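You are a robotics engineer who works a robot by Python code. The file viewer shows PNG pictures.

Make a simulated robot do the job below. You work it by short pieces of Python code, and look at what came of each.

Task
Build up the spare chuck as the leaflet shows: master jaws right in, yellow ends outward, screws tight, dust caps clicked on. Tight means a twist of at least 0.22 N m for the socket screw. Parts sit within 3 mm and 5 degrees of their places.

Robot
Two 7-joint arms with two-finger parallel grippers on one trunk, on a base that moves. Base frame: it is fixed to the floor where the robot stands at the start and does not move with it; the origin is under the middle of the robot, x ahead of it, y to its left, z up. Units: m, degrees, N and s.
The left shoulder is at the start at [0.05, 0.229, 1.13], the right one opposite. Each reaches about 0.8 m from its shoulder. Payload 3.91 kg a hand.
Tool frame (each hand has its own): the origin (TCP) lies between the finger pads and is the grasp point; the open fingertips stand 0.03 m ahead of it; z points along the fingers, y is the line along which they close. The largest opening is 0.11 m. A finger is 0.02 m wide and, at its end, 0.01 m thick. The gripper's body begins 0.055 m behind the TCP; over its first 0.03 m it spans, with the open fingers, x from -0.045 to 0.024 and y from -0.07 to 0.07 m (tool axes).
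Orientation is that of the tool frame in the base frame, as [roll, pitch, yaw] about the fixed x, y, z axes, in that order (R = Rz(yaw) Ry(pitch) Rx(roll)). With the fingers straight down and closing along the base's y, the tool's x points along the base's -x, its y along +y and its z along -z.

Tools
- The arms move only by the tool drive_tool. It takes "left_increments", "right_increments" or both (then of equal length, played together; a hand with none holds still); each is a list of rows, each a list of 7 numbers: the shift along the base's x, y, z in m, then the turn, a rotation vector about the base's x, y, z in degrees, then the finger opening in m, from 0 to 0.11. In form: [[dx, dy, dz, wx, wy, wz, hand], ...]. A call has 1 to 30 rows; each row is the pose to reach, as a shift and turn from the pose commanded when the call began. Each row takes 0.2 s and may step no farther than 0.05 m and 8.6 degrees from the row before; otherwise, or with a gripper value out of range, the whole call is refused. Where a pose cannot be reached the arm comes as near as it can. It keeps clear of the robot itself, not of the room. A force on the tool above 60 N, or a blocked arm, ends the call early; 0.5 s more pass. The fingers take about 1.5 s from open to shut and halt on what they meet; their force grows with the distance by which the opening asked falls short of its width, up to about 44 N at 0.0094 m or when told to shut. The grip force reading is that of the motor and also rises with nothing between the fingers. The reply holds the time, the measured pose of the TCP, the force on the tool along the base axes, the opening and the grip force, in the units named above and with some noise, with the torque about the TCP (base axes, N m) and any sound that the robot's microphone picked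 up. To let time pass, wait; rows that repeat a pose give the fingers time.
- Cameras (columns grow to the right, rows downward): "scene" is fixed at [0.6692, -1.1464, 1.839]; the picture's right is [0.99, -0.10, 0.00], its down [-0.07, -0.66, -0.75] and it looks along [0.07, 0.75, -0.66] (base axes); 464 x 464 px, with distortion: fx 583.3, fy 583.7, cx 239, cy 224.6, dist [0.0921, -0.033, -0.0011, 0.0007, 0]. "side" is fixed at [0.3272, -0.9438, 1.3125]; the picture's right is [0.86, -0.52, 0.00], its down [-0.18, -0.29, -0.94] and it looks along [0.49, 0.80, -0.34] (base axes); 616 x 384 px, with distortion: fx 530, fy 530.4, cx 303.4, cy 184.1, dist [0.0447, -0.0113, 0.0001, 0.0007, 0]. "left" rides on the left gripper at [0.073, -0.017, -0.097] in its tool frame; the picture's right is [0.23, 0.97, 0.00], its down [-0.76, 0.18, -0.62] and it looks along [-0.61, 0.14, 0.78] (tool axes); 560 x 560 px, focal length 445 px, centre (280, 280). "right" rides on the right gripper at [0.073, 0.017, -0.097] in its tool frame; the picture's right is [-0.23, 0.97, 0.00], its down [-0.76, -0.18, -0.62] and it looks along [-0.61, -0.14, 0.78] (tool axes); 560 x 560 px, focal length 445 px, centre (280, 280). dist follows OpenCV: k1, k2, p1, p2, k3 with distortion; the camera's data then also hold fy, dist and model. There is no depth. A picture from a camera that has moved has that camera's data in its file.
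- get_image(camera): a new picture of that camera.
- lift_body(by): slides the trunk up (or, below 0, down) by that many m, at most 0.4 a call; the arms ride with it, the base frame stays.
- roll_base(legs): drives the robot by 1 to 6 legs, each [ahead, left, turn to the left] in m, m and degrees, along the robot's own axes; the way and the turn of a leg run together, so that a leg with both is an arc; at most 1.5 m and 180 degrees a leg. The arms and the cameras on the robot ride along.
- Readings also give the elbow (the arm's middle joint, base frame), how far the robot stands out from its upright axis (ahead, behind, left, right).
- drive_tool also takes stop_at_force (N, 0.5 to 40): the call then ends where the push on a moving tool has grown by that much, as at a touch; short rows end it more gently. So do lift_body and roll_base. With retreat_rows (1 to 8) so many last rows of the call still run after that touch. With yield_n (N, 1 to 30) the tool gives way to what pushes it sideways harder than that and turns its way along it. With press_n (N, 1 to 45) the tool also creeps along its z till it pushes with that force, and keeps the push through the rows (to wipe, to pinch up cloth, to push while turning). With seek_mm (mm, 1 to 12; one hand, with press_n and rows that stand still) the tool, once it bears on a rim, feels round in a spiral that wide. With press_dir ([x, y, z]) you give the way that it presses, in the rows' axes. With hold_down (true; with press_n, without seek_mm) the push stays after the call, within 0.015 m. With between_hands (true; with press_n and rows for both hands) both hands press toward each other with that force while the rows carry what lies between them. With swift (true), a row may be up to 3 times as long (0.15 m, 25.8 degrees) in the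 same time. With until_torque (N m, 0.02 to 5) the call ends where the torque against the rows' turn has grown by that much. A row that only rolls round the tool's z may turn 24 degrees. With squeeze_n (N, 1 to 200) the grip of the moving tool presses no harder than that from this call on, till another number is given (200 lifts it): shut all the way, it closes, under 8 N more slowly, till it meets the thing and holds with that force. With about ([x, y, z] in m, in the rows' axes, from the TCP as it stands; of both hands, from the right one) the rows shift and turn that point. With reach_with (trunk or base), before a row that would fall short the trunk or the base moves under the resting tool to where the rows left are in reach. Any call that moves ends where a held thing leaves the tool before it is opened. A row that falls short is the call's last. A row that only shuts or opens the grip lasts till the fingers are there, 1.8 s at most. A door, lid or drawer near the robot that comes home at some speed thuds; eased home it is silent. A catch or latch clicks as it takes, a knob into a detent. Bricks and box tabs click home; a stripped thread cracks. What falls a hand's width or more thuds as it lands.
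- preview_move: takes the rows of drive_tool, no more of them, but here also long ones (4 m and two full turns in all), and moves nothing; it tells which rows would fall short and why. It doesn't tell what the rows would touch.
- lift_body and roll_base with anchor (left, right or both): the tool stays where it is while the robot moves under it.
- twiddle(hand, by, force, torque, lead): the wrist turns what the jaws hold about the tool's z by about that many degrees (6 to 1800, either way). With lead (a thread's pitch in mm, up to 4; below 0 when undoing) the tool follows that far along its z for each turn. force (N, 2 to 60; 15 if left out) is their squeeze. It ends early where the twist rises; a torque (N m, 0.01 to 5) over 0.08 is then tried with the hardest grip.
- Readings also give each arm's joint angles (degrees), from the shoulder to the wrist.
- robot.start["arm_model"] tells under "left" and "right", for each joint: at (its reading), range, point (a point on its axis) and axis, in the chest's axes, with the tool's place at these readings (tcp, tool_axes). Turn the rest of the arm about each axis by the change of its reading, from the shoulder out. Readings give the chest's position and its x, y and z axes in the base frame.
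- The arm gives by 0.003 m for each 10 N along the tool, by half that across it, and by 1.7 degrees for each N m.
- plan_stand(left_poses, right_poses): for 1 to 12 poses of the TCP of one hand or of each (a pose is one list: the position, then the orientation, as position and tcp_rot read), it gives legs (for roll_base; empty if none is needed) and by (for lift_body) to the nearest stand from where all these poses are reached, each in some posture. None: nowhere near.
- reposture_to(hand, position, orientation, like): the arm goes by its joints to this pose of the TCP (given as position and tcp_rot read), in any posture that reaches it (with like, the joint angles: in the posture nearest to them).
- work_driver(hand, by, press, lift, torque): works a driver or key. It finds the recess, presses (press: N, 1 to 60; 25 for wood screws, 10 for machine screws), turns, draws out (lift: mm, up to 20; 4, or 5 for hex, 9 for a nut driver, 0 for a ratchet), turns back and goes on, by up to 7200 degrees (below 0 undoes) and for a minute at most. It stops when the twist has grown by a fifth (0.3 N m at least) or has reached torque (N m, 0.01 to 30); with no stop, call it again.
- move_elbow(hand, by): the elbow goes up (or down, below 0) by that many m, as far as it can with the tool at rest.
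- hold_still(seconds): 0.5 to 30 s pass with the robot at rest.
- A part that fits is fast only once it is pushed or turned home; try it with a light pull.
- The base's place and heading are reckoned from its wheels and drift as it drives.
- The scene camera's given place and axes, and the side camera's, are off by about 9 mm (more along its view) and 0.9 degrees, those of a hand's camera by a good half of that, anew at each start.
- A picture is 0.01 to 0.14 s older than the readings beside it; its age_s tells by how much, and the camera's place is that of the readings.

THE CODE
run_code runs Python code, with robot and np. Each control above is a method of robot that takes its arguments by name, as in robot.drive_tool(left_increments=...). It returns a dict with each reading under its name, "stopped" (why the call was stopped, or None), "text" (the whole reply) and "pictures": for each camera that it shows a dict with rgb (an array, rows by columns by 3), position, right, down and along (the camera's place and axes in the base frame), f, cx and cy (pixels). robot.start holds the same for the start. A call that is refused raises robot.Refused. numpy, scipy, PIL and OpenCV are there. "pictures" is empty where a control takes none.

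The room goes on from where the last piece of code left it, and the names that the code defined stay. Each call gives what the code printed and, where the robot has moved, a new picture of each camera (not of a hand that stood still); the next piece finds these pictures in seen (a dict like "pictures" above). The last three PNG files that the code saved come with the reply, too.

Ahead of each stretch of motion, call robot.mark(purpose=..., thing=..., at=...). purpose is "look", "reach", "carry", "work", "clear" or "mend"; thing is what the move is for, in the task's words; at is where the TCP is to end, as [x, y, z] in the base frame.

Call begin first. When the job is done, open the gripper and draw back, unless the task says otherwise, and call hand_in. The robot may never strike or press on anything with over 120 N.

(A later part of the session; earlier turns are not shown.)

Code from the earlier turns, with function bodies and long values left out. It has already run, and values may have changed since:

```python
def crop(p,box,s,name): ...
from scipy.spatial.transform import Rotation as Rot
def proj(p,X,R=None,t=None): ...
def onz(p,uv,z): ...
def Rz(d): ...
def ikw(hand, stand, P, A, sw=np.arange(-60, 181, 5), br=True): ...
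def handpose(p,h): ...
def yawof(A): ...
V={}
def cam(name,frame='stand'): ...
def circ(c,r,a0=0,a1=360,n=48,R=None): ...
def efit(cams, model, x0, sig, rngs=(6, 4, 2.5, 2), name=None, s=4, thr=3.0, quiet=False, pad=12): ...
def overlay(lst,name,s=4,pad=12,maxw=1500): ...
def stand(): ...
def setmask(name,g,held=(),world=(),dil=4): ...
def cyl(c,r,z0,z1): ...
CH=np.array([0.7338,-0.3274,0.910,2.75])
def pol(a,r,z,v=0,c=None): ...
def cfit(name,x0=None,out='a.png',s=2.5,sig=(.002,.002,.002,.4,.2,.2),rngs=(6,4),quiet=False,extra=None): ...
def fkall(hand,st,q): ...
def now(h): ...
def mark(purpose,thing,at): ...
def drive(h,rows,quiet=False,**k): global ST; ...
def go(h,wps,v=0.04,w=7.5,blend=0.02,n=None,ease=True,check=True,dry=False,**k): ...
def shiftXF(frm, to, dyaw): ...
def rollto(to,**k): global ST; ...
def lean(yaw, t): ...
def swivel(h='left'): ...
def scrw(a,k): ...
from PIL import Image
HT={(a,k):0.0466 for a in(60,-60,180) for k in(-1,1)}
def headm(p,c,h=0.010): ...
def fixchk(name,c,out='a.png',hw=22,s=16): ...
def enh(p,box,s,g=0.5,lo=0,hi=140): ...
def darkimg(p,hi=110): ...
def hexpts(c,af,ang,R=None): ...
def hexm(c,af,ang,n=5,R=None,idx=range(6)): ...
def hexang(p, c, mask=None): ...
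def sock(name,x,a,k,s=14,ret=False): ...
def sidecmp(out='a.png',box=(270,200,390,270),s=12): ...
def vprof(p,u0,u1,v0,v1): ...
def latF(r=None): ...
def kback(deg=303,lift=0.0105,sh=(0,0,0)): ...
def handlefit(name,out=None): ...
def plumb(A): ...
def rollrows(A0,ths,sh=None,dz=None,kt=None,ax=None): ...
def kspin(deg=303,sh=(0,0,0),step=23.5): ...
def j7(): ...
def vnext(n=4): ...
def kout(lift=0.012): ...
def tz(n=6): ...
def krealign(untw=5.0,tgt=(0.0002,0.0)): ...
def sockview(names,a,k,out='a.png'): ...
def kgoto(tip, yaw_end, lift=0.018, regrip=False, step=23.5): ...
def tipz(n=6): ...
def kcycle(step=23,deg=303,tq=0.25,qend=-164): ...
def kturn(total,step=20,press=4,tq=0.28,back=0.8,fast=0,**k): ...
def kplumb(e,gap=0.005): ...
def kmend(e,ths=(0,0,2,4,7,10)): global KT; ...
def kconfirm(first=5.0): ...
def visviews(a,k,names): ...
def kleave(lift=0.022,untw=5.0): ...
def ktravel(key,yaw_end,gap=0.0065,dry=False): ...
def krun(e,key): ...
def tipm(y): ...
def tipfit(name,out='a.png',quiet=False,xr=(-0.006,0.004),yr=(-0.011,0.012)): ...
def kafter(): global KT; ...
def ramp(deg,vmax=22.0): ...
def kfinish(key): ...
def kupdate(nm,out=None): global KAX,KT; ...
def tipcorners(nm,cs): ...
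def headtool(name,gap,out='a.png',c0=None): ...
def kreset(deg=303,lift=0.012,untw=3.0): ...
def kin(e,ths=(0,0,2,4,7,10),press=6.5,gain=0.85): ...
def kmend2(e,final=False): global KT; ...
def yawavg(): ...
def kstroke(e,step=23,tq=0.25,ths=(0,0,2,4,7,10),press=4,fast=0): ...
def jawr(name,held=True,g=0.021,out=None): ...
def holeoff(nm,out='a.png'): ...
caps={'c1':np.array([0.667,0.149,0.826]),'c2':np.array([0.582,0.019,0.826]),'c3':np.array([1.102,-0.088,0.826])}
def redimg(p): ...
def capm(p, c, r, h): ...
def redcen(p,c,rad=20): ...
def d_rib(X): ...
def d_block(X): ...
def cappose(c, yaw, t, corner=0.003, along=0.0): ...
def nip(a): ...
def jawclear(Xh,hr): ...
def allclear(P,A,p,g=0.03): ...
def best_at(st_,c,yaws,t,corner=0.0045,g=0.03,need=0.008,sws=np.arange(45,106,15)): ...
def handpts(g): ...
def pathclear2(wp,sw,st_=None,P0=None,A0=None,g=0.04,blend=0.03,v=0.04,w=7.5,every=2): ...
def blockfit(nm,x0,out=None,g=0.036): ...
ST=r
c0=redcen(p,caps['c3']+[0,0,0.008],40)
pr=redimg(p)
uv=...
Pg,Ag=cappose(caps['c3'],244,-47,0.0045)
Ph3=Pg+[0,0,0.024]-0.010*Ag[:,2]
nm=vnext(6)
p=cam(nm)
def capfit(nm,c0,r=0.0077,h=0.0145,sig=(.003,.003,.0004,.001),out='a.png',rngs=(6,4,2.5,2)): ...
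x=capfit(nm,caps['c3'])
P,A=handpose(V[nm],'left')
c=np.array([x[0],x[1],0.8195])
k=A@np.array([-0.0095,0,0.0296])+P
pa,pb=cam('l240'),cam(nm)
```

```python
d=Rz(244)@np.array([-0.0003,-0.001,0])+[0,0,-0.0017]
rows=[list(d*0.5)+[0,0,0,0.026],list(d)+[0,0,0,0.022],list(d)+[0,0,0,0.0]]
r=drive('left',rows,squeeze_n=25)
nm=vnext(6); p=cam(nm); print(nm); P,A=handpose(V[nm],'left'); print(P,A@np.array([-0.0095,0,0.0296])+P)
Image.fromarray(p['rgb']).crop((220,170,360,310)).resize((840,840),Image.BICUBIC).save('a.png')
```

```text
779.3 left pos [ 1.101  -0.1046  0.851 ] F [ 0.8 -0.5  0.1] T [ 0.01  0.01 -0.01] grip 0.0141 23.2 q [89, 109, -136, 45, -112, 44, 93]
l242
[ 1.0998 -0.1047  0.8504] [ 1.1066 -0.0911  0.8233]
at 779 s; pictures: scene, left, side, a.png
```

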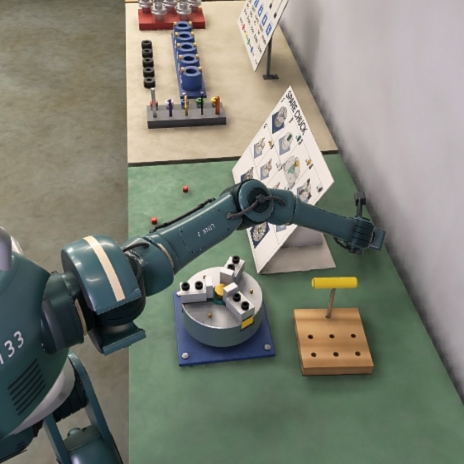

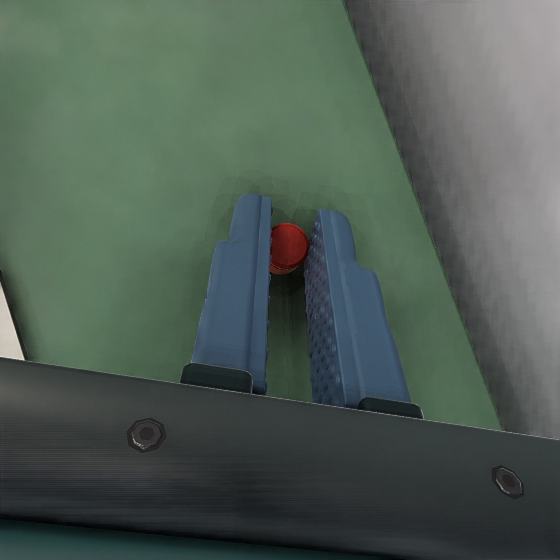

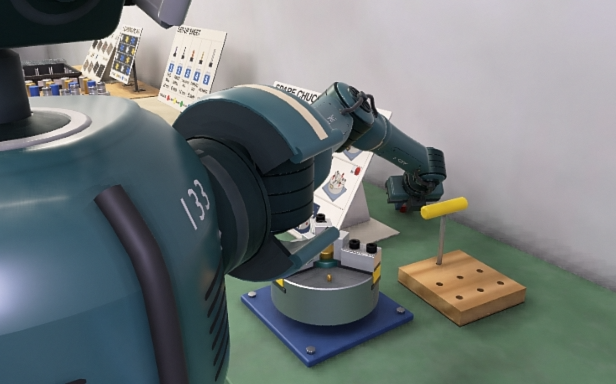

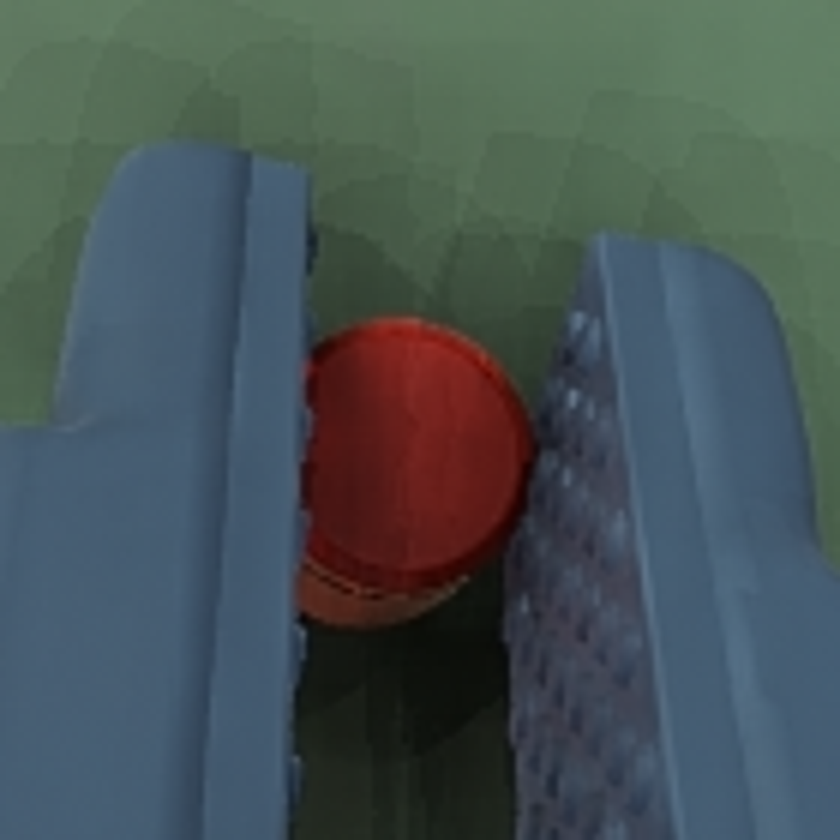

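```python
def avgpose(h='left',n=6):
    L=[now(h) for _ in range(n)]; return np.mean([l[0] for l in L],0),Rot.from_matrix(np.array([l[1] for l in L])).mean().as_matrix()
P,A=avgpose(); print(P,A@np.array([-0.0095,0,0.0296])+P)
def capheld(nm,c0,ax0,g=0.0141,out='a.png',sig=(.002,.0005,.002,3,1.5),r=0.0078,h=0.0143):
    # bottom centre c and axis in the tool frame; x=(c, turn about tool y, turn about the in-plane normal)
    setmask(nm,g,dil=1); tc=cam(nm,'tool'); tc['mask']=V[nm]['mask']; ax0=np.array(ax0)/np.linalg.norm(ax0)
    e1=np.cross([0,1,0],ax0); e1/=np.linalg.norm(e1); e2=np.cross(ax0,e1); B=np.c_[e1,e2,ax0]
    def frame(x): return B@Rot.from_euler('yx',[x[3],x[4]],degrees=True).as_matrix()
    def model(x,i):
        F=frame(x); top=np.array(c0)+h*ax0+B@x[:3]; b=top-h*F[:,2]
        w=F.T@(np.array(tc['position'])-b); az=np.degrees(np.arctan2(w[1],w[0]))
        return [circ(top-0.0005*F[:,2],r-0.0003,az+95,az+265,22,R=F),circ(b,r,az-85,az+85,22,R=F)]
    pr=redimg(tc); x=efit([pr],model,np.zeros(5),sig,rngs=(4,2.5,2),quiet=True)
    if out: overlay([(tc,model(x,0))],out,s=10,pad=14)
    F=frame(x); top=np.array(c0)+h*ax0+B@x[:3]; print('held: shift mm',(x[:3]*1000).round(2),'tilt',x[3:].round(1)); return top-h*F[:,2],F[:,2]
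axt=A.T@[0,0,1]; cb=A.T@(np.array([1.1071,-0.0927,0.8195])-P); print(cb*1000,axt)
cb[1]=0
cb1,ax1=capheld('l242',cb,axt,sig=(.002,.001,0.0001,0.01,0.01)); print(cb1*1000,ax1)
```

```text
[ 1.0998 -0.1047  0.8504] [ 1.1066 -0.0911  0.8233]
[-13.1121   1.1667  31.2671] [ 0.7323  0.0048 -0.681 ]
held: shift mm [-1.33  0.02  0.01] tilt [-0.  0.]
[-12.2018   0.0237  32.2343] [ 0.7323  0.0048 -0.681 ]
at 779 s; pictures: a.png
```

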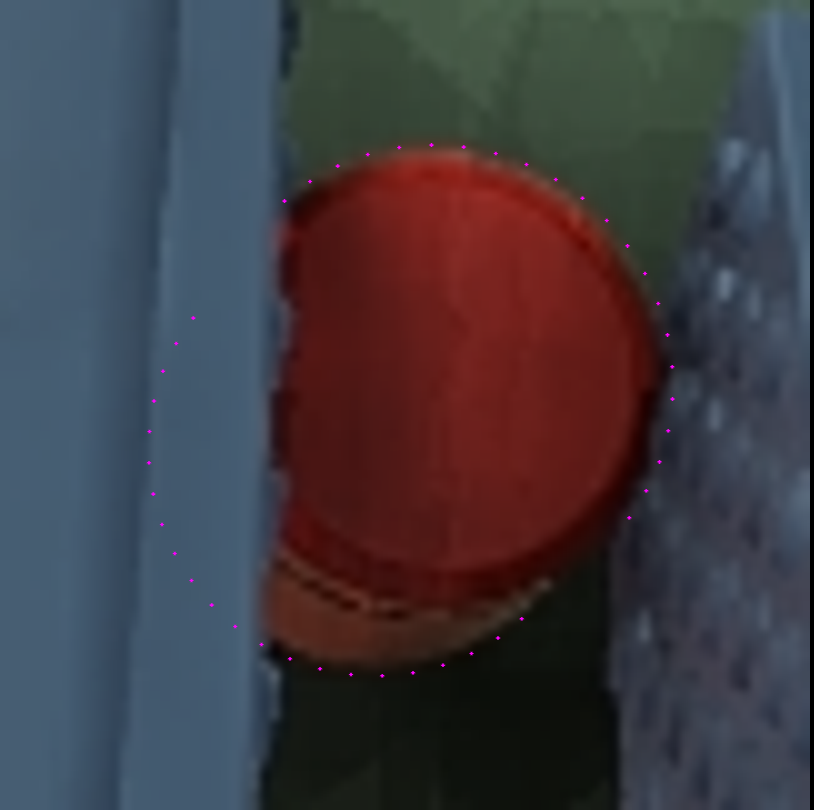

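```python
S1=(0.14,-0.09,-48,1.16); s0=np.array(stand())
def bestq(st,P,A,j1,sw=np.arange(0,150,5)):
    o=[k for k in ikw('left',st,P,A,sw,br=False) if k[1][5]>0 and k[5]>3]
    if not o: return None
    return min(o,key=lambda k:abs(k[1][0]-j1)+0.5*max(0,20-k[5])*3)
for zc in (1.136,1.16):
  Pn,An=cappose(nip(120),123,-47,0.004)
  print(zc,'place',[(k[0],k[1].round(0).astype(int).tolist(),round(k[5])) for k in ikw('left',S1[:3]+(zc,),Pn,An,[40,60,80,100,120],br=False) if k[1][5]>0 and k[5]>0])
for Q,AQ in [((0.93,-0.30,1.07),lean(185,-35)),((0.90,-0.30,1.07),lean(175,-35)),((0.87,-0.30,1.05),lean(170,-30)),((0.95,-0.31,1.07),lean(180,-42))]:
    print(Q)
    for f in(0,0.25,0.5,0.75,1):
        st=s0*(1-f)+np.r_[S1[:3],s0[3]]*f; k=bestq(st,np.array(Q),AQ,75)
        print('  ',f,None if k is None else (k[0],k[1].round(0).astype(int).tolist(),round(k[5]),k[2].round(2),allclear(*fkall('left',st,k[1]),g=0.015).round(2)))
```

```text
1.136 place [(np.int64(80), [100, 74, -114, 122, -137, 45, 62], 22), (np.int64(100), [41, 71, -48, 122, -136, 57, 45], 22), (np.int64(120), [20, 56, -19, 122, -139, 69, 31], 22), (np.int64(60), [-48, 119, 25, 122, -146, 33, 84], 18)]
1.16 place [(np.int64(80), [91, 73, -110, 121, -142, 44, 64], 22), (np.int64(100), [37, 70, -47, 121, -140, 55, 46], 23), (np.int64(120), [17, 55, -19, 121, -141, 66, 30], 23), (np.int64(60), [-54, 118, 28, 121, -152, 34, 88], 12)]
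(0.93, -0.3, 1.07)
   0 (np.int64(140), [-53, 35, 111, 119, -121, 109, 21], 6, array([ 0.64, -0.24,  1.  ]), array([0.2 , 0.1 , 0.23, 0.08, 0.18, 0.  , 0.19, 0.16]))
   0.25 (np.int64(90), [78, 131, -68, 120, -106, 78, 58], 16, array([ 0.62, -0.09,  1.18]), array([0.22, 0.1 , 0.23, 0.08, 0.18, 0.17, 0.19, 0.16]))
   0.5 (np.int64(95), [63, 99, -49, 108, -115, 90, 69], 25, array([ 0.69, -0.05,  1.16]), array([0.2 , 0.1 , 0.23, 0.08, 0.18, 0.2 , 0.19, 0.16]))
   0.75 (np.int64(110), [79, 64, -58, 84, -131, 99, 65], 16, array([ 0.7 , -0.05,  1.12]), array([0.19, 0.1 , 0.23, 0.08, 0.18, 0.18, 0.19, 0.16]))
   1 (np.int64(120), [89, 29, -59, 37, -145, 87, 53], 19, array([ 0.63, -0.09,  1.14]), array([0.21, 0.1 , 0.23, 0.08, 0.18, 0.18, 0.19, 0.16]))
(0.9, -0.3, 1.07)
   0 (np.int64(140), [-55, 30, 115, 122, -111, 107, 12], 8, array([ 0.61, -0.23,  0.99]), array([0.22, 0.11, 0.26, 0.08, 0.18, 0.02, 0.19, 0.15]))
   0.25 (np.int64(85), [74, 140, -67, 126, -98, 68, 49], 7, array([ 0.58, -0.08,  1.21]), array([0.23, 0.11, 0.26, 0.08, 0.18, 0.19, 0.19, 0.15]))
   0.5 (np.int64(95), [74, 104, -60, 116, -111, 86, 63], 28, array([ 0.67, -0.02,  1.16]), array([0.22, 0.11, 0.26, 0.08, 0.18, 0.21, 0.19, 0.15]))
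   0.75 (np.int64(110), [73, 69, -52, 94, -127, 97, 61], 18, array([ 0.7 , -0.03,  1.11]), array([0.2 , 0.11, 0.26, 0.08, 0.18, 0.19, 0.19, 0.15]))
   1 (np.int64(120), [84, 37, -55, 57, -141, 91, 51], 23, array([ 0.64, -0.05,  1.12]), array([0.22, 0.11, 0.26, 0.08, 0.18, 0.18, 0.19, 0.15]))
(0.87, -0.3, 1.05)
   0 (np.int64(135), [-59, 24, 115, 124, -104, 107, 9], 7, array([ 0.58, -0.22,  1.  ]), array([0.23, 0.11, 0.27, 0.07, 0.18, 0.05, 0.17, 0.12]))
   0.25 (np.int64(85), [76, 143, -70, 129, -94, 69, 42], 4, array([ 0.56, -0.07,  1.2 ]), array([0.23, 0.11, 0.27, 0.07, 0.18, 0.19, 0.17, 0.12]))
   0.5 (np.int64(95), [80, 106, -67, 120, -107, 86, 60], 24, array([ 0.66, -0.01,  1.16]), array([0.23, 0.11, 0.27, 0.07, 0.18, 0.21, 0.17, 0.12]))
   0.75 (np.int64(105), [76, 73, -59, 99, -119, 95, 61], 20, array([ 0.69, -0.01,  1.12]), array([0.2 , 0.11, 0.27, 0.07, 0.18, 0.2 , 0.17, 0.12]))
   1 (np.int64(125), [77, 38, -48, 64, -141, 96, 48], 19, array([ 0.64, -0.04,  1.09]), array([0.22, 0.11, 0.27, 0.07, 0.18, 0.17, 0.17, 0.12]))
(0.95, -0.31, 1.07)
   0 (np.int64(140), [-51, 34, 108, 120, -122, 100, 16], 15, array([ 0.64, -0.24,  0.99]), array([ 0.2 ,  0.09,  0.21,  0.08,  0.18, -0.  ,  0.19,  0.16]))
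   0.25 (np.int64(85), [74, 132, -69, 121, -111, 67, 58], 15, array([ 0.62, -0.09,  1.2 ]), array([0.21, 0.09, 0.21, 0.08, 0.18, 0.18, 0.19, 0.16]))
   0.5 (np.int64(95), [71, 98, -59, 109, -122, 83, 66], 32, array([ 0.69, -0.04,  1.16]), array([0.2 , 0.09, 0.21, 0.08, 0.18, 0.2 , 0.19, 0.16]))
   0.75 (np.int64(110), [76, 64, -56, 85, -137, 92, 61], 23, array([ 0.7 , -0.05,  1.11]), array([0.18, 0.09, 0.21, 0.08, 0.18, 0.17, 0.19, 0.16]))
   1 (np.int64(115), [89, 30, -64, 38, -145, 79, 52], 19, array([ 0.63, -0.09,  1.14]), array([0.21, 0.09, 0.21, 0.08, 0.18, 0.18, 0.19, 0.16]))
at 779 s; pictures: none, as the robot has not moved
```

```python
CB3=(cb1.copy(),ax1.copy())
print(np.array(robot.start['arm_model']['left']['range']).round(0).tolist())
SM=np.array([0.15,-0.54,-64.09,s0[3]]); dS=np.r_[SM[:2]-s0[:2],0]
for Q,AQ in [((1.05,-0.31,1.04),lean(185,-30)),((1.04,-0.31,1.04),lean(175,-25)),((1.06,-0.31,1.04),lean(195,-35)),((1.03,-0.33,1.04),lean(170,-25))]:
    print(Q); k=bestq(s0,np.array(Q),AQ,75); print('  ST3',None if k is None else (k[0],k[1].round(0).astype(int).tolist(),round(k[5]),k[2].round(2),allclear(*fkall('left',s0,k[1]),g=0.015).round(2)))
    for f in(0,0.25,0.5,0.75,1):
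        st=SM*(1-f)+np.r_[S1[:3],s0[3]]*f; k=bestq(st,np.array(Q)+dS,AQ,75)
        print('  ',f,None if k is None else (int(k[0]),k[1].round(0).astype(int).tolist(),round(k[5]),k[2].round(2).tolist(),allclear(*fkall('left',st,k[1]),g=0.015).round(2).tolist()))
```

```text
[[-66.0, 170.0], [-23.0, 147.0], [-147.0, 147.0], [2.0, 144.0], [-164.0, 164.0], [-115.0, 115.0], [-172.0, 172.0]]
(1.05, -0.31, 1.04)
  ST3 (np.int64(85), [76, 136, -78, 93, -95, 66, 31], 11, array([ 0.67, -0.22,  1.19]), array([0.15, 0.07, 0.1 , 0.07, 0.17, 0.16, 0.16, 0.23]))
   0 (85, [76, 136, -78, 93, -95, 66, 31], 11, [0.5, -0.2, 1.19], [0.23, 0.1, 0.27, 0.06, 0.18, 0.21, 0.16, 0.11])
   0.25 (90, [77, 118, -71, 101, -106, 76, 51], 29, [0.55, -0.11, 1.17], [0.23, 0.1, 0.27, 0.06, 0.18, 0.2, 0.16, 0.11])
   0.5 (95, [58, 95, -48, 98, -113, 87, 64], 28, [0.62, -0.05, 1.15], [0.23, 0.1, 0.27, 0.06, 0.18, 0.2, 0.16, 0.11])
   0.75 (110, [74, 65, -55, 85, -128, 99, 66], 16, [0.66, -0.05, 1.11], [0.22, 0.1, 0.27, 0.06, 0.18, 0.17, 0.16, 0.11])
   1 (125, [78, 34, -49, 59, -146, 100, 60], 15, [0.64, -0.06, 1.1], [0.22, 0.1, 0.27, 0.06, 0.18, 0.16, 0.16, 0.11])
(1.04, -0.31, 1.04)
  ST3 (np.int64(85), [76, 136, -77, 90, -86, 69, 16], 11, array([ 0.67, -0.22,  1.19]), array([0.14, 0.06, 0.09, 0.06, 0.17, 0.16, 0.16, 0.23]))
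   0 (85, [76, 136, -77, 90, -86, 69, 16], 11, [0.5, -0.2, 1.19], [0.22, 0.11, 0.27, 0.07, 0.17, 0.22, 0.16, 0.11])
   0.25 (90, [76, 119, -70, 99, -97, 76, 37], 28, [0.55, -0.11, 1.18], [0.22, 0.11, 0.27, 0.07, 0.17, 0.21, 0.16, 0.11])
   0.5 (95, [60, 96, -50, 97, -105, 85, 52], 30, [0.61, -0.05, 1.16], [0.22, 0.11, 0.27, 0.07, 0.17, 0.21, 0.16, 0.11])
   0.75 (110, [74, 67, -54, 85, -120, 97, 56], 18, [0.66, -0.04, 1.11], [0.22, 0.11, 0.27, 0.07, 0.17, 0.19, 0.16, 0.11])
   1 (115, [84, 39, -60, 60, -129, 96, 55], 19, [0.65, -0.04, 1.12], [0.22, 0.11, 0.27, 0.07, 0.17, 0.19, 0.16, 0.11])
(1.06, -0.31, 1.04)
  ST3 (np.int64(85), [77, 134, -78, 96, -106, 66, 47], 13, array([ 0.68, -0.22,  1.19]), array([0.16, 0.08, 0.1 , 0.08, 0.18, 0.15, 0.17, 0.23]))
   0 (85, [77, 134, -78, 96, -106, 66, 47], 13, [0.5, -0.21, 1.19], [0.24, 0.09, 0.27, 0.06, 0.18, 0.2, 0.16, 0.11])
   0.25 (90, [78, 115, -73, 102, -115, 79, 64], 32, [0.56, -0.12, 1.17], [0.24, 0.09, 0.27, 0.06, 0.18, 0.2, 0.16, 0.11])
   0.5 (95, [29, 92, -20, 97, -121, 90, 75], 25, [0.63, -0.07, 1.15], [0.23, 0.09, 0.27, 0.06, 0.18, 0.19, 0.16, 0.11])
   0.75 (110, [74, 62, -56, 83, -136, 102, 74], 13, [0.66, -0.06, 1.1], [0.22, 0.09, 0.27, 0.06, 0.18, 0.16, 0.16, 0.11])
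   1 (115, [84, 33, -61, 54, -144, 98, 72], 17, [0.64, -0.07, 1.12], [0.23, 0.09, 0.27, 0.06, 0.18, 0.16, 0.16, 0.11])
(1.03, -0.33, 1.04)
  ST3 (np.int64(85), [76, 136, -76, 94, -85, 69, 14], 11, array([ 0.67, -0.22,  1.19]), array([0.15, 0.08, 0.1 , 0.05, 0.18, 0.16, 0.16, 0.21]))
   0 (85, [76, 136, -76, 94, -85, 69, 14], 11, [0.49, -0.2, 1.19], [0.24, 0.12, 0.28, 0.07, 0.19, 0.22, 0.16, 0.1])
   0.25 (90, [76, 119, -70, 101, -96, 76, 35], 28, [0.55, -0.11, 1.18], [0.24, 0.12, 0.28, 0.07, 0.19, 0.21, 0.16, 0.1])
   0.5 (95, [55, 95, -45, 99, -104, 84, 50], 31, [0.62, -0.05, 1.16], [0.24, 0.12, 0.28, 0.07, 0.19, 0.2, 0.16, 0.1])
   0.75 (110, [75, 65, -55, 86, -120, 96, 54], 19, [0.66, -0.04, 1.11], [0.22, 0.12, 0.28, 0.07, 0.19, 0.18, 0.16, 0.1])
   1 (120, [81, 36, -55, 60, -133, 97, 50], 18, [0.64, -0.05, 1.11], [0.23, 0.12, 0.28, 0.07, 0.19, 0.17, 0.16, 0.1])
at 779 s; pictures: none, as the robot has not moved
```

```python
P0,A0=now('left'); Q=np.array([1.05,-0.31,1.04]); AQ=lean(183,-32)
wp=[(P0+[0,0,0.022]-0.006*A0[:,2],None,0.0),((1.090,-0.165,0.925),lean(240,-45),0.0),((1.080,-0.235,0.985),lean(225,-41),0.0),(Q,AQ,0.0)]
pathclear2(wp,[50,70,88],g=0.015,blend=0.025,every=2)
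go('left',wp,blend=0.025,dry=True)
```

```text
0 [ 1.099 -0.106  0.86 ]  | sw50 min 0.026(2) [88, 111, -131, 47, -115, 46, 92] | sw70 min 0.026(2) [104, 116, -127, 47, -129, 53, 86] | sw88 min 0.026(2) [117, 120, -121, 47, -142, 58, 80]
2 [ 1.093 -0.147  0.909]  | sw50 min 0.036(2) [66, 116, -108, 64, -114, 51, 95] | sw70 min 0.036(2) [87, 120, -110, 64, -128, 61, 89] | sw88 min 0.036(2) [104, 123, -109, 64, -140, 68, 81]
4 [ 1.084 -0.205  0.959]  | sw50 min 0.052(1) [52, 124, -93, 80, -111, 52, 92] | sw70 min 0.052(1) [74, 125, -96, 80, -122, 63, 85] | sw88 min 0.052(1) [94, 126, -97, 80, -133, 72, 77]
6 [ 1.075 -0.247  0.994]  | sw50 min 0.054(1) [47, 131, -86, 89, -104, 47, 80] | sw70 min 0.054(1) [68, 130, -87, 89, -115, 60, 74] | sw88 min 0.054(1) [87, 130, -89, 89, -124, 71, 67]
8 [ 1.065 -0.272  1.012]  | sw50 min 0.057(1) [46, 136, -84, 93, -94, 41, 61] | sw70 min 0.057(1) [66, 135, -84, 93, -105, 55, 58] | sw88 min 0.057(1) [84, 133, -85, 93, -115, 68, 53]
10 [ 1.055 -0.297  1.031]  | sw50 min 0.062(1) [45, 140, -82, 94, -78, 38, 38] | sw70 min 0.062(1) [64, 138, -81, 94, -93, 53, 39] | sw88 min 0.062(1) [81, 136, -80, 94, -103, 66, 37]
12 [ 1.05 -0.31  1.04]  | sw50 min 0.067(1) [44, 141, -81, 94, -69, 38, 25] | sw70 min 0.067(1) [63, 139, -79, 94, -85, 52, 29] | sw88 min 0.067(1) [80, 136, -78, 94, -97, 66, 29]
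NOT MOVED: 13 every row is in reach
at 779 s; pictures: scene, side
```

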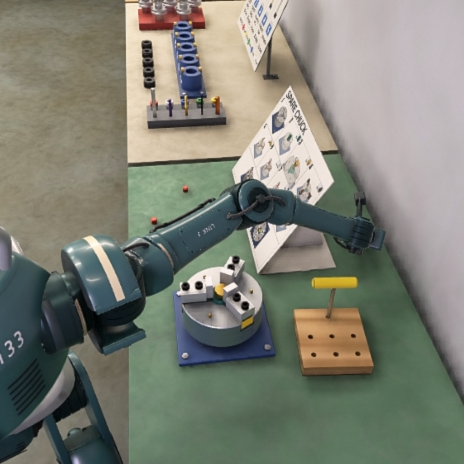

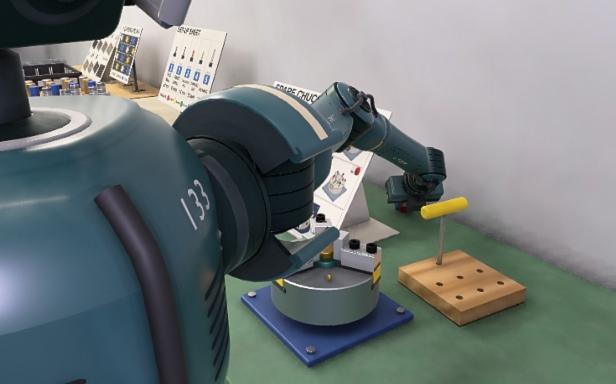

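```python
Pn,An=cappose(nip(120),123,-47,0.004)
mark('carry','dust cap',Pn)
r=go('left',wp,blend=0.025)
print(stand(),swivel(),allclear(*fkall('left',stand(),ST['left_joint angles']),g=0.015).round(3))
nm=vnext(4); cb2,ax2=capheld(nm,cb1,ax1,sig=(.002,.001,0.0001,4,0.01)); print(nm,cb2*1000,ax2)
```

```text
782.3 left pos [ 1.0492 -0.3098  1.0413] F [-0.1  0.2 -0.8] T [0.01 0.03 0.01] grip 0.0141 22.9 q [73, 137, -78, 94, -93, 61, 29]
  cam-tcp [ 1.0503 -0.3098  1.0405] yaw -176.80 z-axis [ 0.5262  0.0291 -0.8499]
(np.float64(0.3238732271582892), np.float64(-0.5559230204738153), np.float64(-64.0925877641085), np.float64(1.1353999999999997)) 82 [0.149 0.066 0.103 0.067 0.172 0.162 0.165 0.228]
held: shift mm [ 0.47 -0.14 -0.  ] tilt [1.1 0. ]
l243 [-12.3343  -0.1142  32.089 ] [ 0.719   0.0048 -0.695 ]
at 782 s; pictures: scene, left, side, a.png
```

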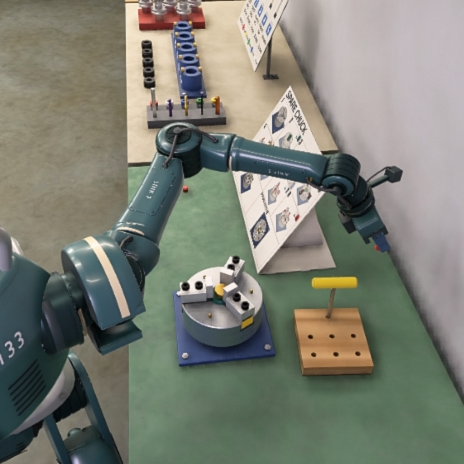

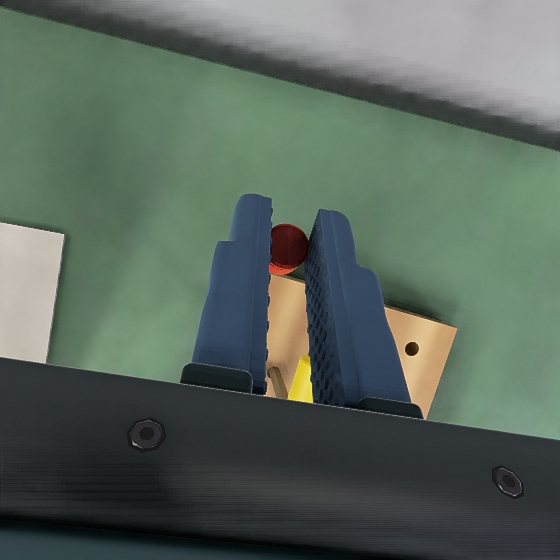

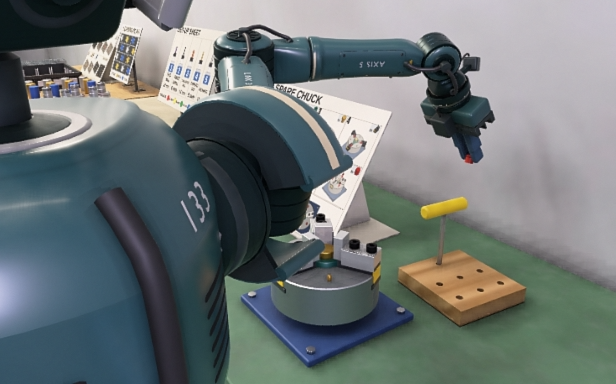

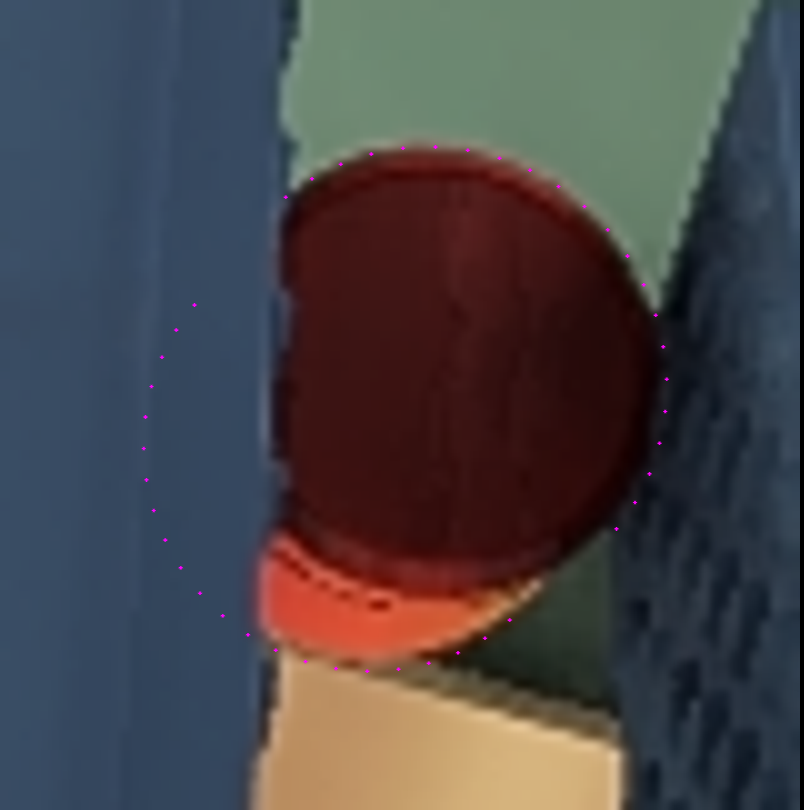

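```python
r=rollto((0.15,-0.535,-64.09))
if not r['stopped']:
    r=rollto(S1[:3],anchor='left')
print(r['stopped'],swivel(),now('left')[0])
```

```text
leg [-0.095 -0.15   0.126]
784.4 left pos [ 0.8766 -0.285   1.0402] F [-0.7  0.   0.3] T [0.   0.01 0.  ] grip 0.0141 23.0 q [73, 137, -78, 94, -93, 61, 30]
stand [  0.1528  -0.5348 -63.8566   1.1343]
leg [-0.378  0.243 15.616]
793.7 left pos [ 0.8754 -0.2918  1.0416] F [-0.9  0.4 -0.3] T [-0.   -0.02  0.03] grip 0.0141 23.1 q [79, 38, -54, 64, -142, 98, 62]
stand [  0.1424  -0.0868 -48.7189   1.1357]
None 120 [ 0.8743 -0.2909  1.0409]
at 794 s; pictures: scene, right, left, side
```

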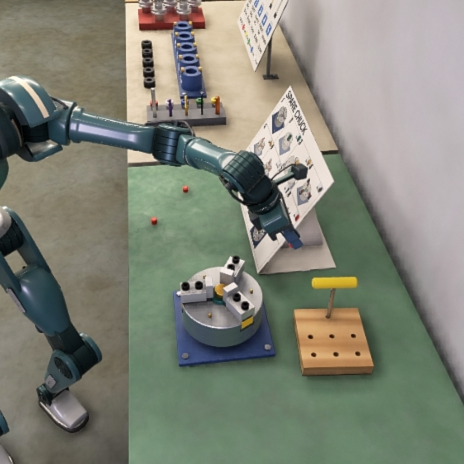

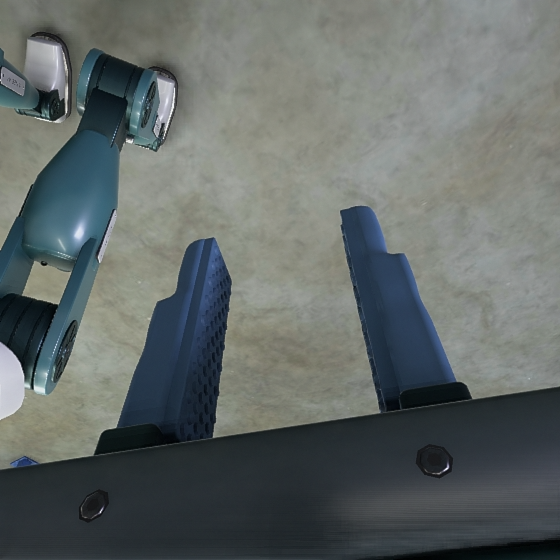

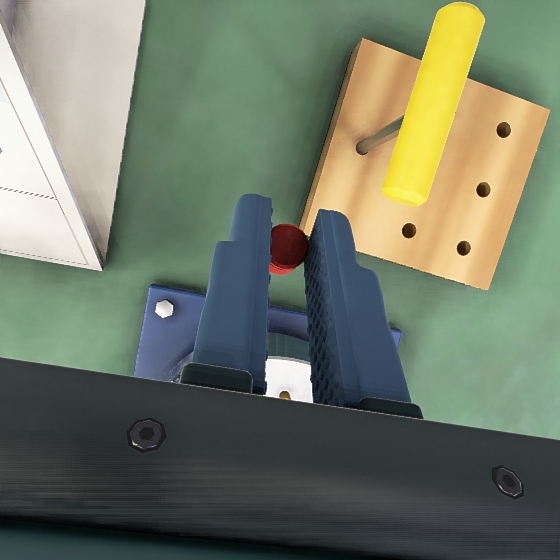

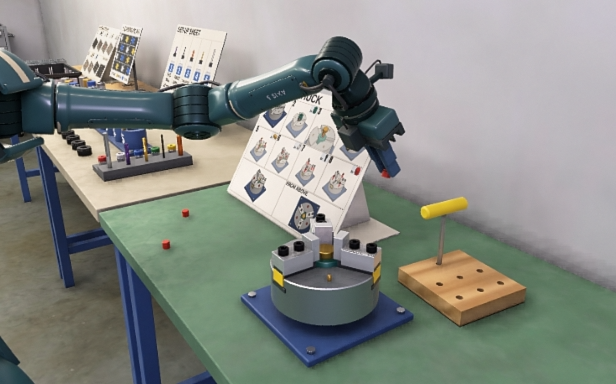

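```python
nm=vnext(3); p=cam(nm)
print([onz(p,uv,0.8463).round(4).tolist() for uv in[(362.5,38),(550,111),(504,130),(489,290)]])
def capgoal(c,yaw,cb,ax):
    # hand pose that stands the held cap upright with its bottom centre at c
    t=-np.degrees(np.arctan2(ax[0],-ax[2])); A=lean(yaw,t); return np.array(c)-A@cb,A
Pn,An=capgoal(nip(120),123,cb1,ax1); print(Pn,An@ax1)
u=Rz(123)@[1,0,0]
Phov=Pn+[0,0,0.034]+0.020*u
wp=[((0.78,-0.26,1.035),lean(145,-42),0.0),(Phov+[0,0,0.03]+0.005*u,An,0.0),(Phov,An,0.0)]
pathclear2(wp,[80,100,120],g=0.015,blend=0.03,every=2)
go('left',wp,blend=0.03,dry=True)
for sw in(80,100):
    k=[k for k in ikw('left',stand(),Pn,An,[sw],br=False) if k[1][5]>0 and k[1][1]<95][0]; print(sw,k[1].round(0),allclear(*fkall('left',stand(),k[1]),g=0.02).round(3))
```

```text
[[1.0311, -0.33, 0.8463], [1.0237, -0.4792, 0.8463], [1.0012, -0.4487, 0.8463], [0.8859, -0.4741, 0.8463]]
[ 0.6919 -0.2624  0.9411] [-0.004  -0.0026  1.    ]
0 [ 0.87  -0.289  1.041]  | sw80 min 0.067(3) [106, 44, -106, 67, -109, 81, 74] | sw100 min 0.067(3) [91, 44, -78, 67, -125, 90, 69] | sw120 min 0.067(3) [78, 39, -53, 67, -142, 99, 61]
2 [ 0.838 -0.279  1.039]  | sw80 min 0.087(3) [110, 52, -109, 85, -112, 75, 72] | sw100 min 0.087(3) [88, 53, -76, 85, -125, 87, 66] | sw120 min 0.087(3) [70, 47, -47, 85, -140, 97, 57]
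4 [ 0.802 -0.267  1.036]  | sw80 min 0.065(7) [115, 61, -114, 100, -115, 67, 67] | sw100 min 0.065(7) [83, 62, -72, 100, -125, 81, 59] | sw120 min 0.065(7) [60, 53, -39, 100, -137, 92, 49]
6 [ 0.754 -0.255  1.027]  | sw80 min 0.046(7) [122, 69, -122, 114, -118, 58, 62] | sw100 min 0.046(7) [73, 70, -65, 114, -125, 73, 52] | sw120 min 0.046(7) [46, 58, -28, 114, -133, 86, 42]
8 [ 0.689 -0.244  1.006]  | sw80 min 0.049(7) [-50, 104, 46, 128, -125, 50, 59] | sw100 min 0.049(7) [50, 76, -46, 128, -126, 65, 46] | sw120 min 0.049(7) [26, 61, -14, 128, -131, 79, 34]
10 [ 0.681 -0.246  0.975]  | sw80 min 0.040(7) [119, 77, -128, 128, -132, 47, 60] | sw100 min 0.039(7) [39, 75, -40, 128, -131, 61, 46] | sw120 min 0.039(7) [19, 59, -12, 128, -134, 74, 32]
NOT MOVED: 11 every row is in reach
80 [ 100.   74. -115.  123. -138.   45.   63.] [0.258 0.161 0.442 0.195 0.186 0.136 0.185 0.013]
100 [  40.   71.  -47.  123. -137.   57.   46.] [0.226 0.161 0.442 0.195 0.186 0.136 0.185 0.013]
at 794 s; pictures: scene, side
```

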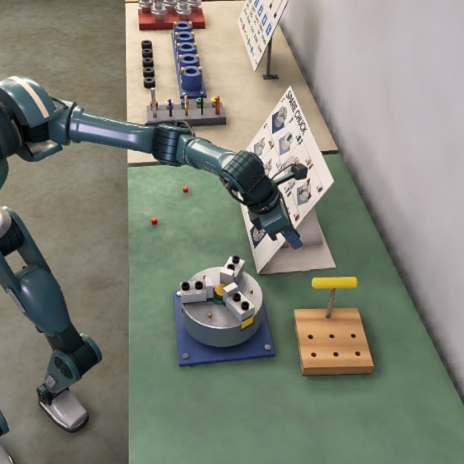

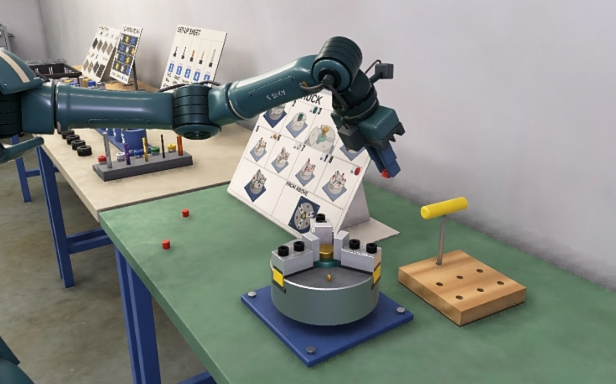

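```python
Phov=Pn+[0,0,0.026]+0.017*u
wp=[((0.78,-0.26,1.035),lean(145,-42),0.0),(Phov+[0,0,0.04]+0.008*u,An,0.0),(Phov,An,0.0)]
r=go('left',wp,blend=0.03,v=0.035)
print(stand(),swivel())
nm=vnext(6); print(nm); setmask(nm,0.0141,[cyl([0,0,0],0.009,0,0.0145)@np.c_[np.cross([0,1,0],ax1),[0,1,0],ax1].T+cb1],[scrw(*q) for q in HT],dil=3)
x=cfit(nm,CH,out='a.png',s=2,rngs=(14,10,6,4),sig=(.006,.006,.002,1.5,.1,.1))
```

```text
796.5 left pos [ 0.6842 -0.251   0.9667] F [ 1.2  0.1 -0.2] T [-0.01  0.04  0.01] grip 0.0141 22.9 q [51, 77, -55, 127, -132, 57, 49]
  cam-tcp [ 0.6839 -0.2511  0.9678] yaw 123.32 z-axis [ 0.3964 -0.6156 -0.6811]
(np.float64(0.14495952182209831), np.float64(-0.08751893632971373), np.float64(-48.71893801358002), np.float64(1.1342999999999999)) 96
l245
efit [0.73614, -0.32983, 0.91087, 3.71376, 0.00584, -0.01083] sd [0.00011, 7e-05, 0.00016, 0.14187, 0.06689, 0.08288] n 70 med 0.24 in1 0.87
at 797 s; pictures: scene, left, side, a.png
```

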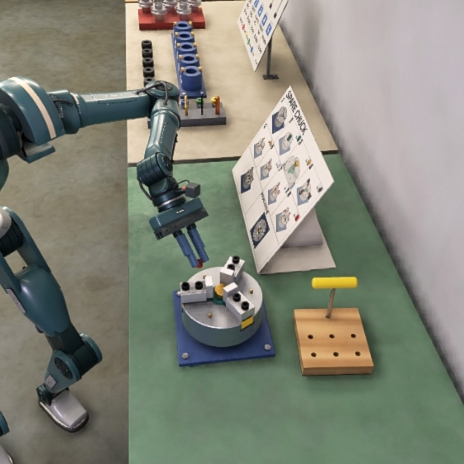

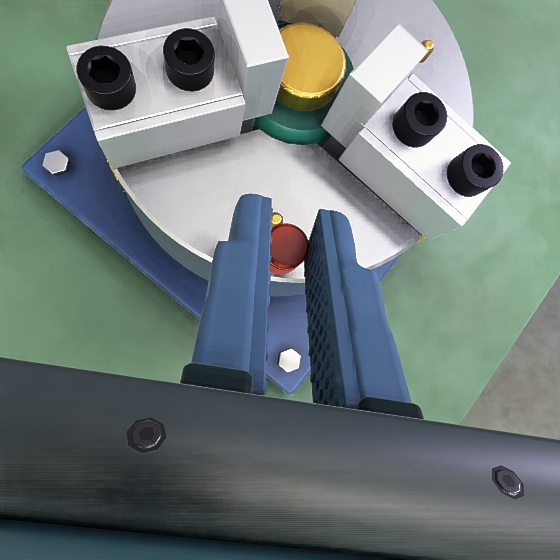

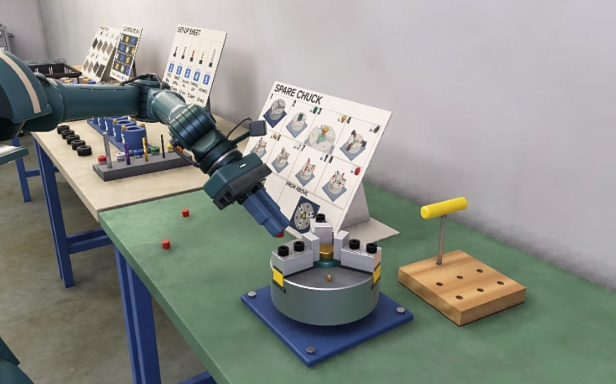

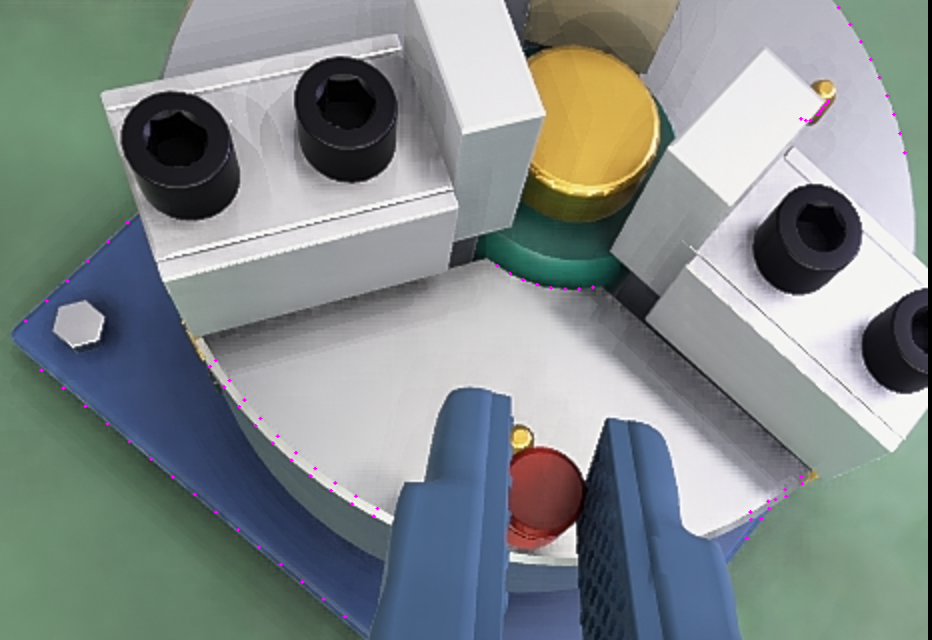

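```python
p=cam(nm); 
nt=pol(120,0.062,x[2]+0.008,c=x); uv=proj(p,nt)[0]; print(uv)
overlay([(p,[circ(nt-[0,0,0.001],0.0031),circ(nt-[0,0,0.008],0.0031)])],'b.png',s=16,pad=14)
shiftXF(x,CH,CH[3]-x[3])
cb2,ax2=capheld(nm,cb1,ax1,sig=(.002,.001,0.0001,4,0.01),out='c.png'); print(nm,cb2*1000,ax2)
```

```text
[278.4551 219.8418]
held: shift mm [ 0.47 -0.51 -0.  ] tilt [ 2.4 -0. ]
l245 [-12.0983  -0.4856  32.3262] [ 0.7027  0.0048 -0.7114]
at 797 s; pictures: b.png, c.png
```

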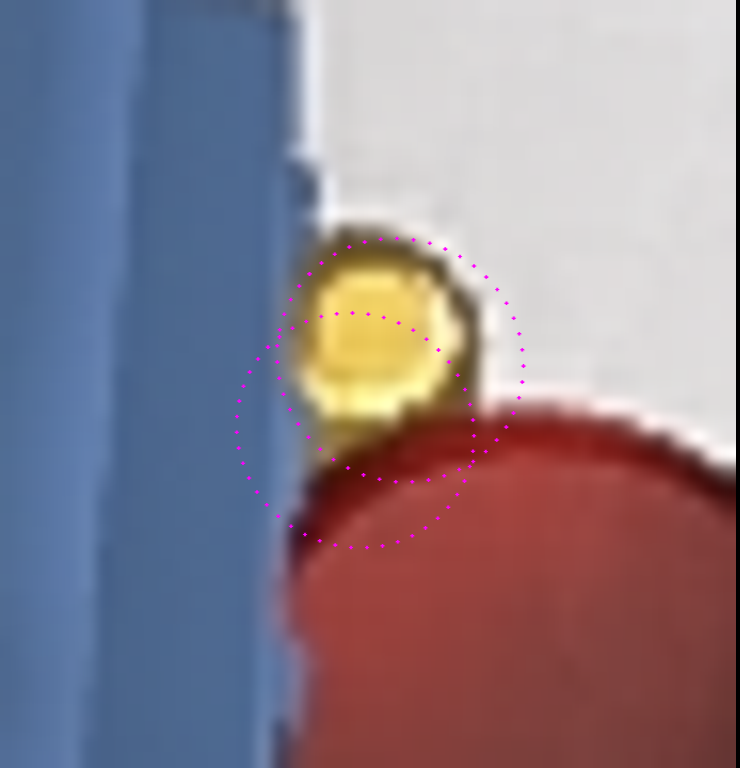

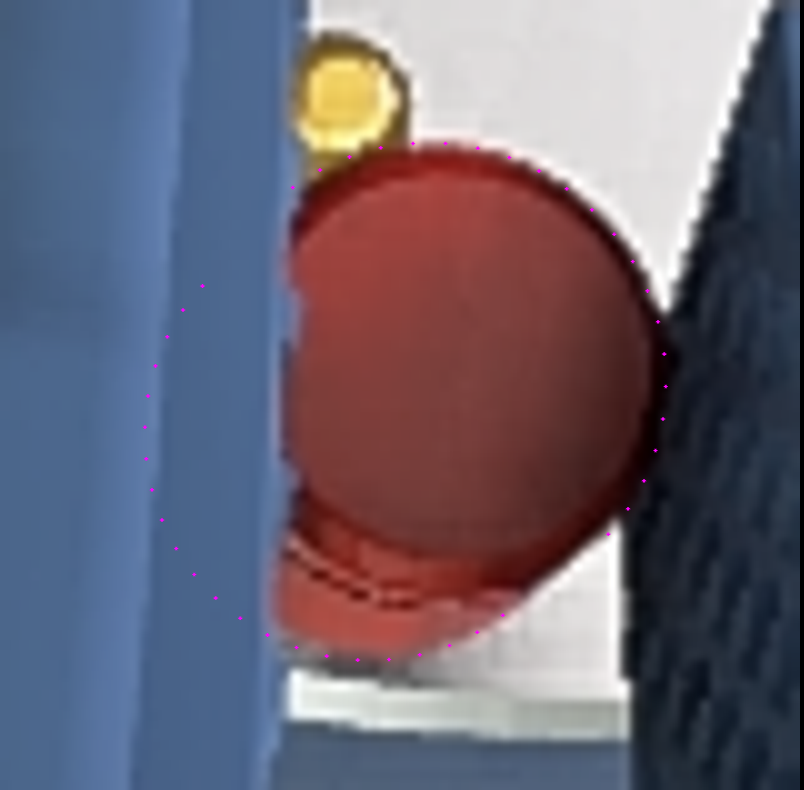

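```python
nobs=onz(p,uv+[-1.75,-0.9],nt[2]); dN=Rz(x[3]).T@(nobs-nt); print(dN*1000)
NOFF={120:dN}; xref=x.copy()
cbH=np.array([-0.0122,-0.0002,0.0322]); axH=ax1.copy(); axH[1]=0; axH/=np.linalg.norm(axH)
def heldcap(cb,ax): return [cyl([0,0,0],0.009,0,0.0145)@np.c_[np.cross([0,1,0],ax),[0,1,0],ax].T+cb]
def caperr(a,cb,ax,g=0.0141,out='a.png',n=5,yaw0=None):
    nm=vnext(n); setmask(nm,g,heldcap(cb,ax),[scrw(*q) for q in HT]+CAPON,dil=3)
    x=cfit(nm,CH,out=out,s=2,rngs=(8,6,4),sig=(.003,.003,.002,.25,.1,.1),quiet=True)
    P,A=handpose(V[nm],'left'); tgt=pol(a,0.062,x[2],c=x)+Rz(x[3])@NOFF.get(a,np.zeros(3))
    e=P+A@cb-tgt; print(nm,'chuck',x[:4].round(4),'err mm (x,y,z)',(e*1000).round(2),'(rad,tan)',(Rz(x[3]+a).T@e*1000).round(2)[:2],'axis',(A@ax).round(3)); return e
CAPON=[]
Pn,An=capgoal(nip(120)+Rz(CH[3])@dN,122.75,cbH,axH); zb=x[2]-0.9102; print(zb)
r=go('left',[(Pn+[0,0,0.012+zb],An,0.0)],v=0.008)
e=caperr(120,cbH,axH)
```

```text
[0.7548 0.178  0.    ]
0.0006732274993047627
797.9 left pos [ 0.6914 -0.2604  0.9546] F [ 1.  -0.4 -1.1] T [ 0.05  0.03 -0.02] grip 0.0141 23.0 q [50, 73, -56, 124, -135, 57, 49]
  cam-tcp [ 0.6926 -0.2605  0.9538] yaw 122.45 z-axis [ 0.3987 -0.6184 -0.6772]
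l246 chuck [ 0.7335 -0.327   0.9109  2.3949] err mm (x,y,z) [ 0.07  1.04 12.06] (rad,tan) [ 0.84 -0.62] axis [-0.005  0.003  1.   ]
at 798 s; pictures: scene, left, side, a.png
```

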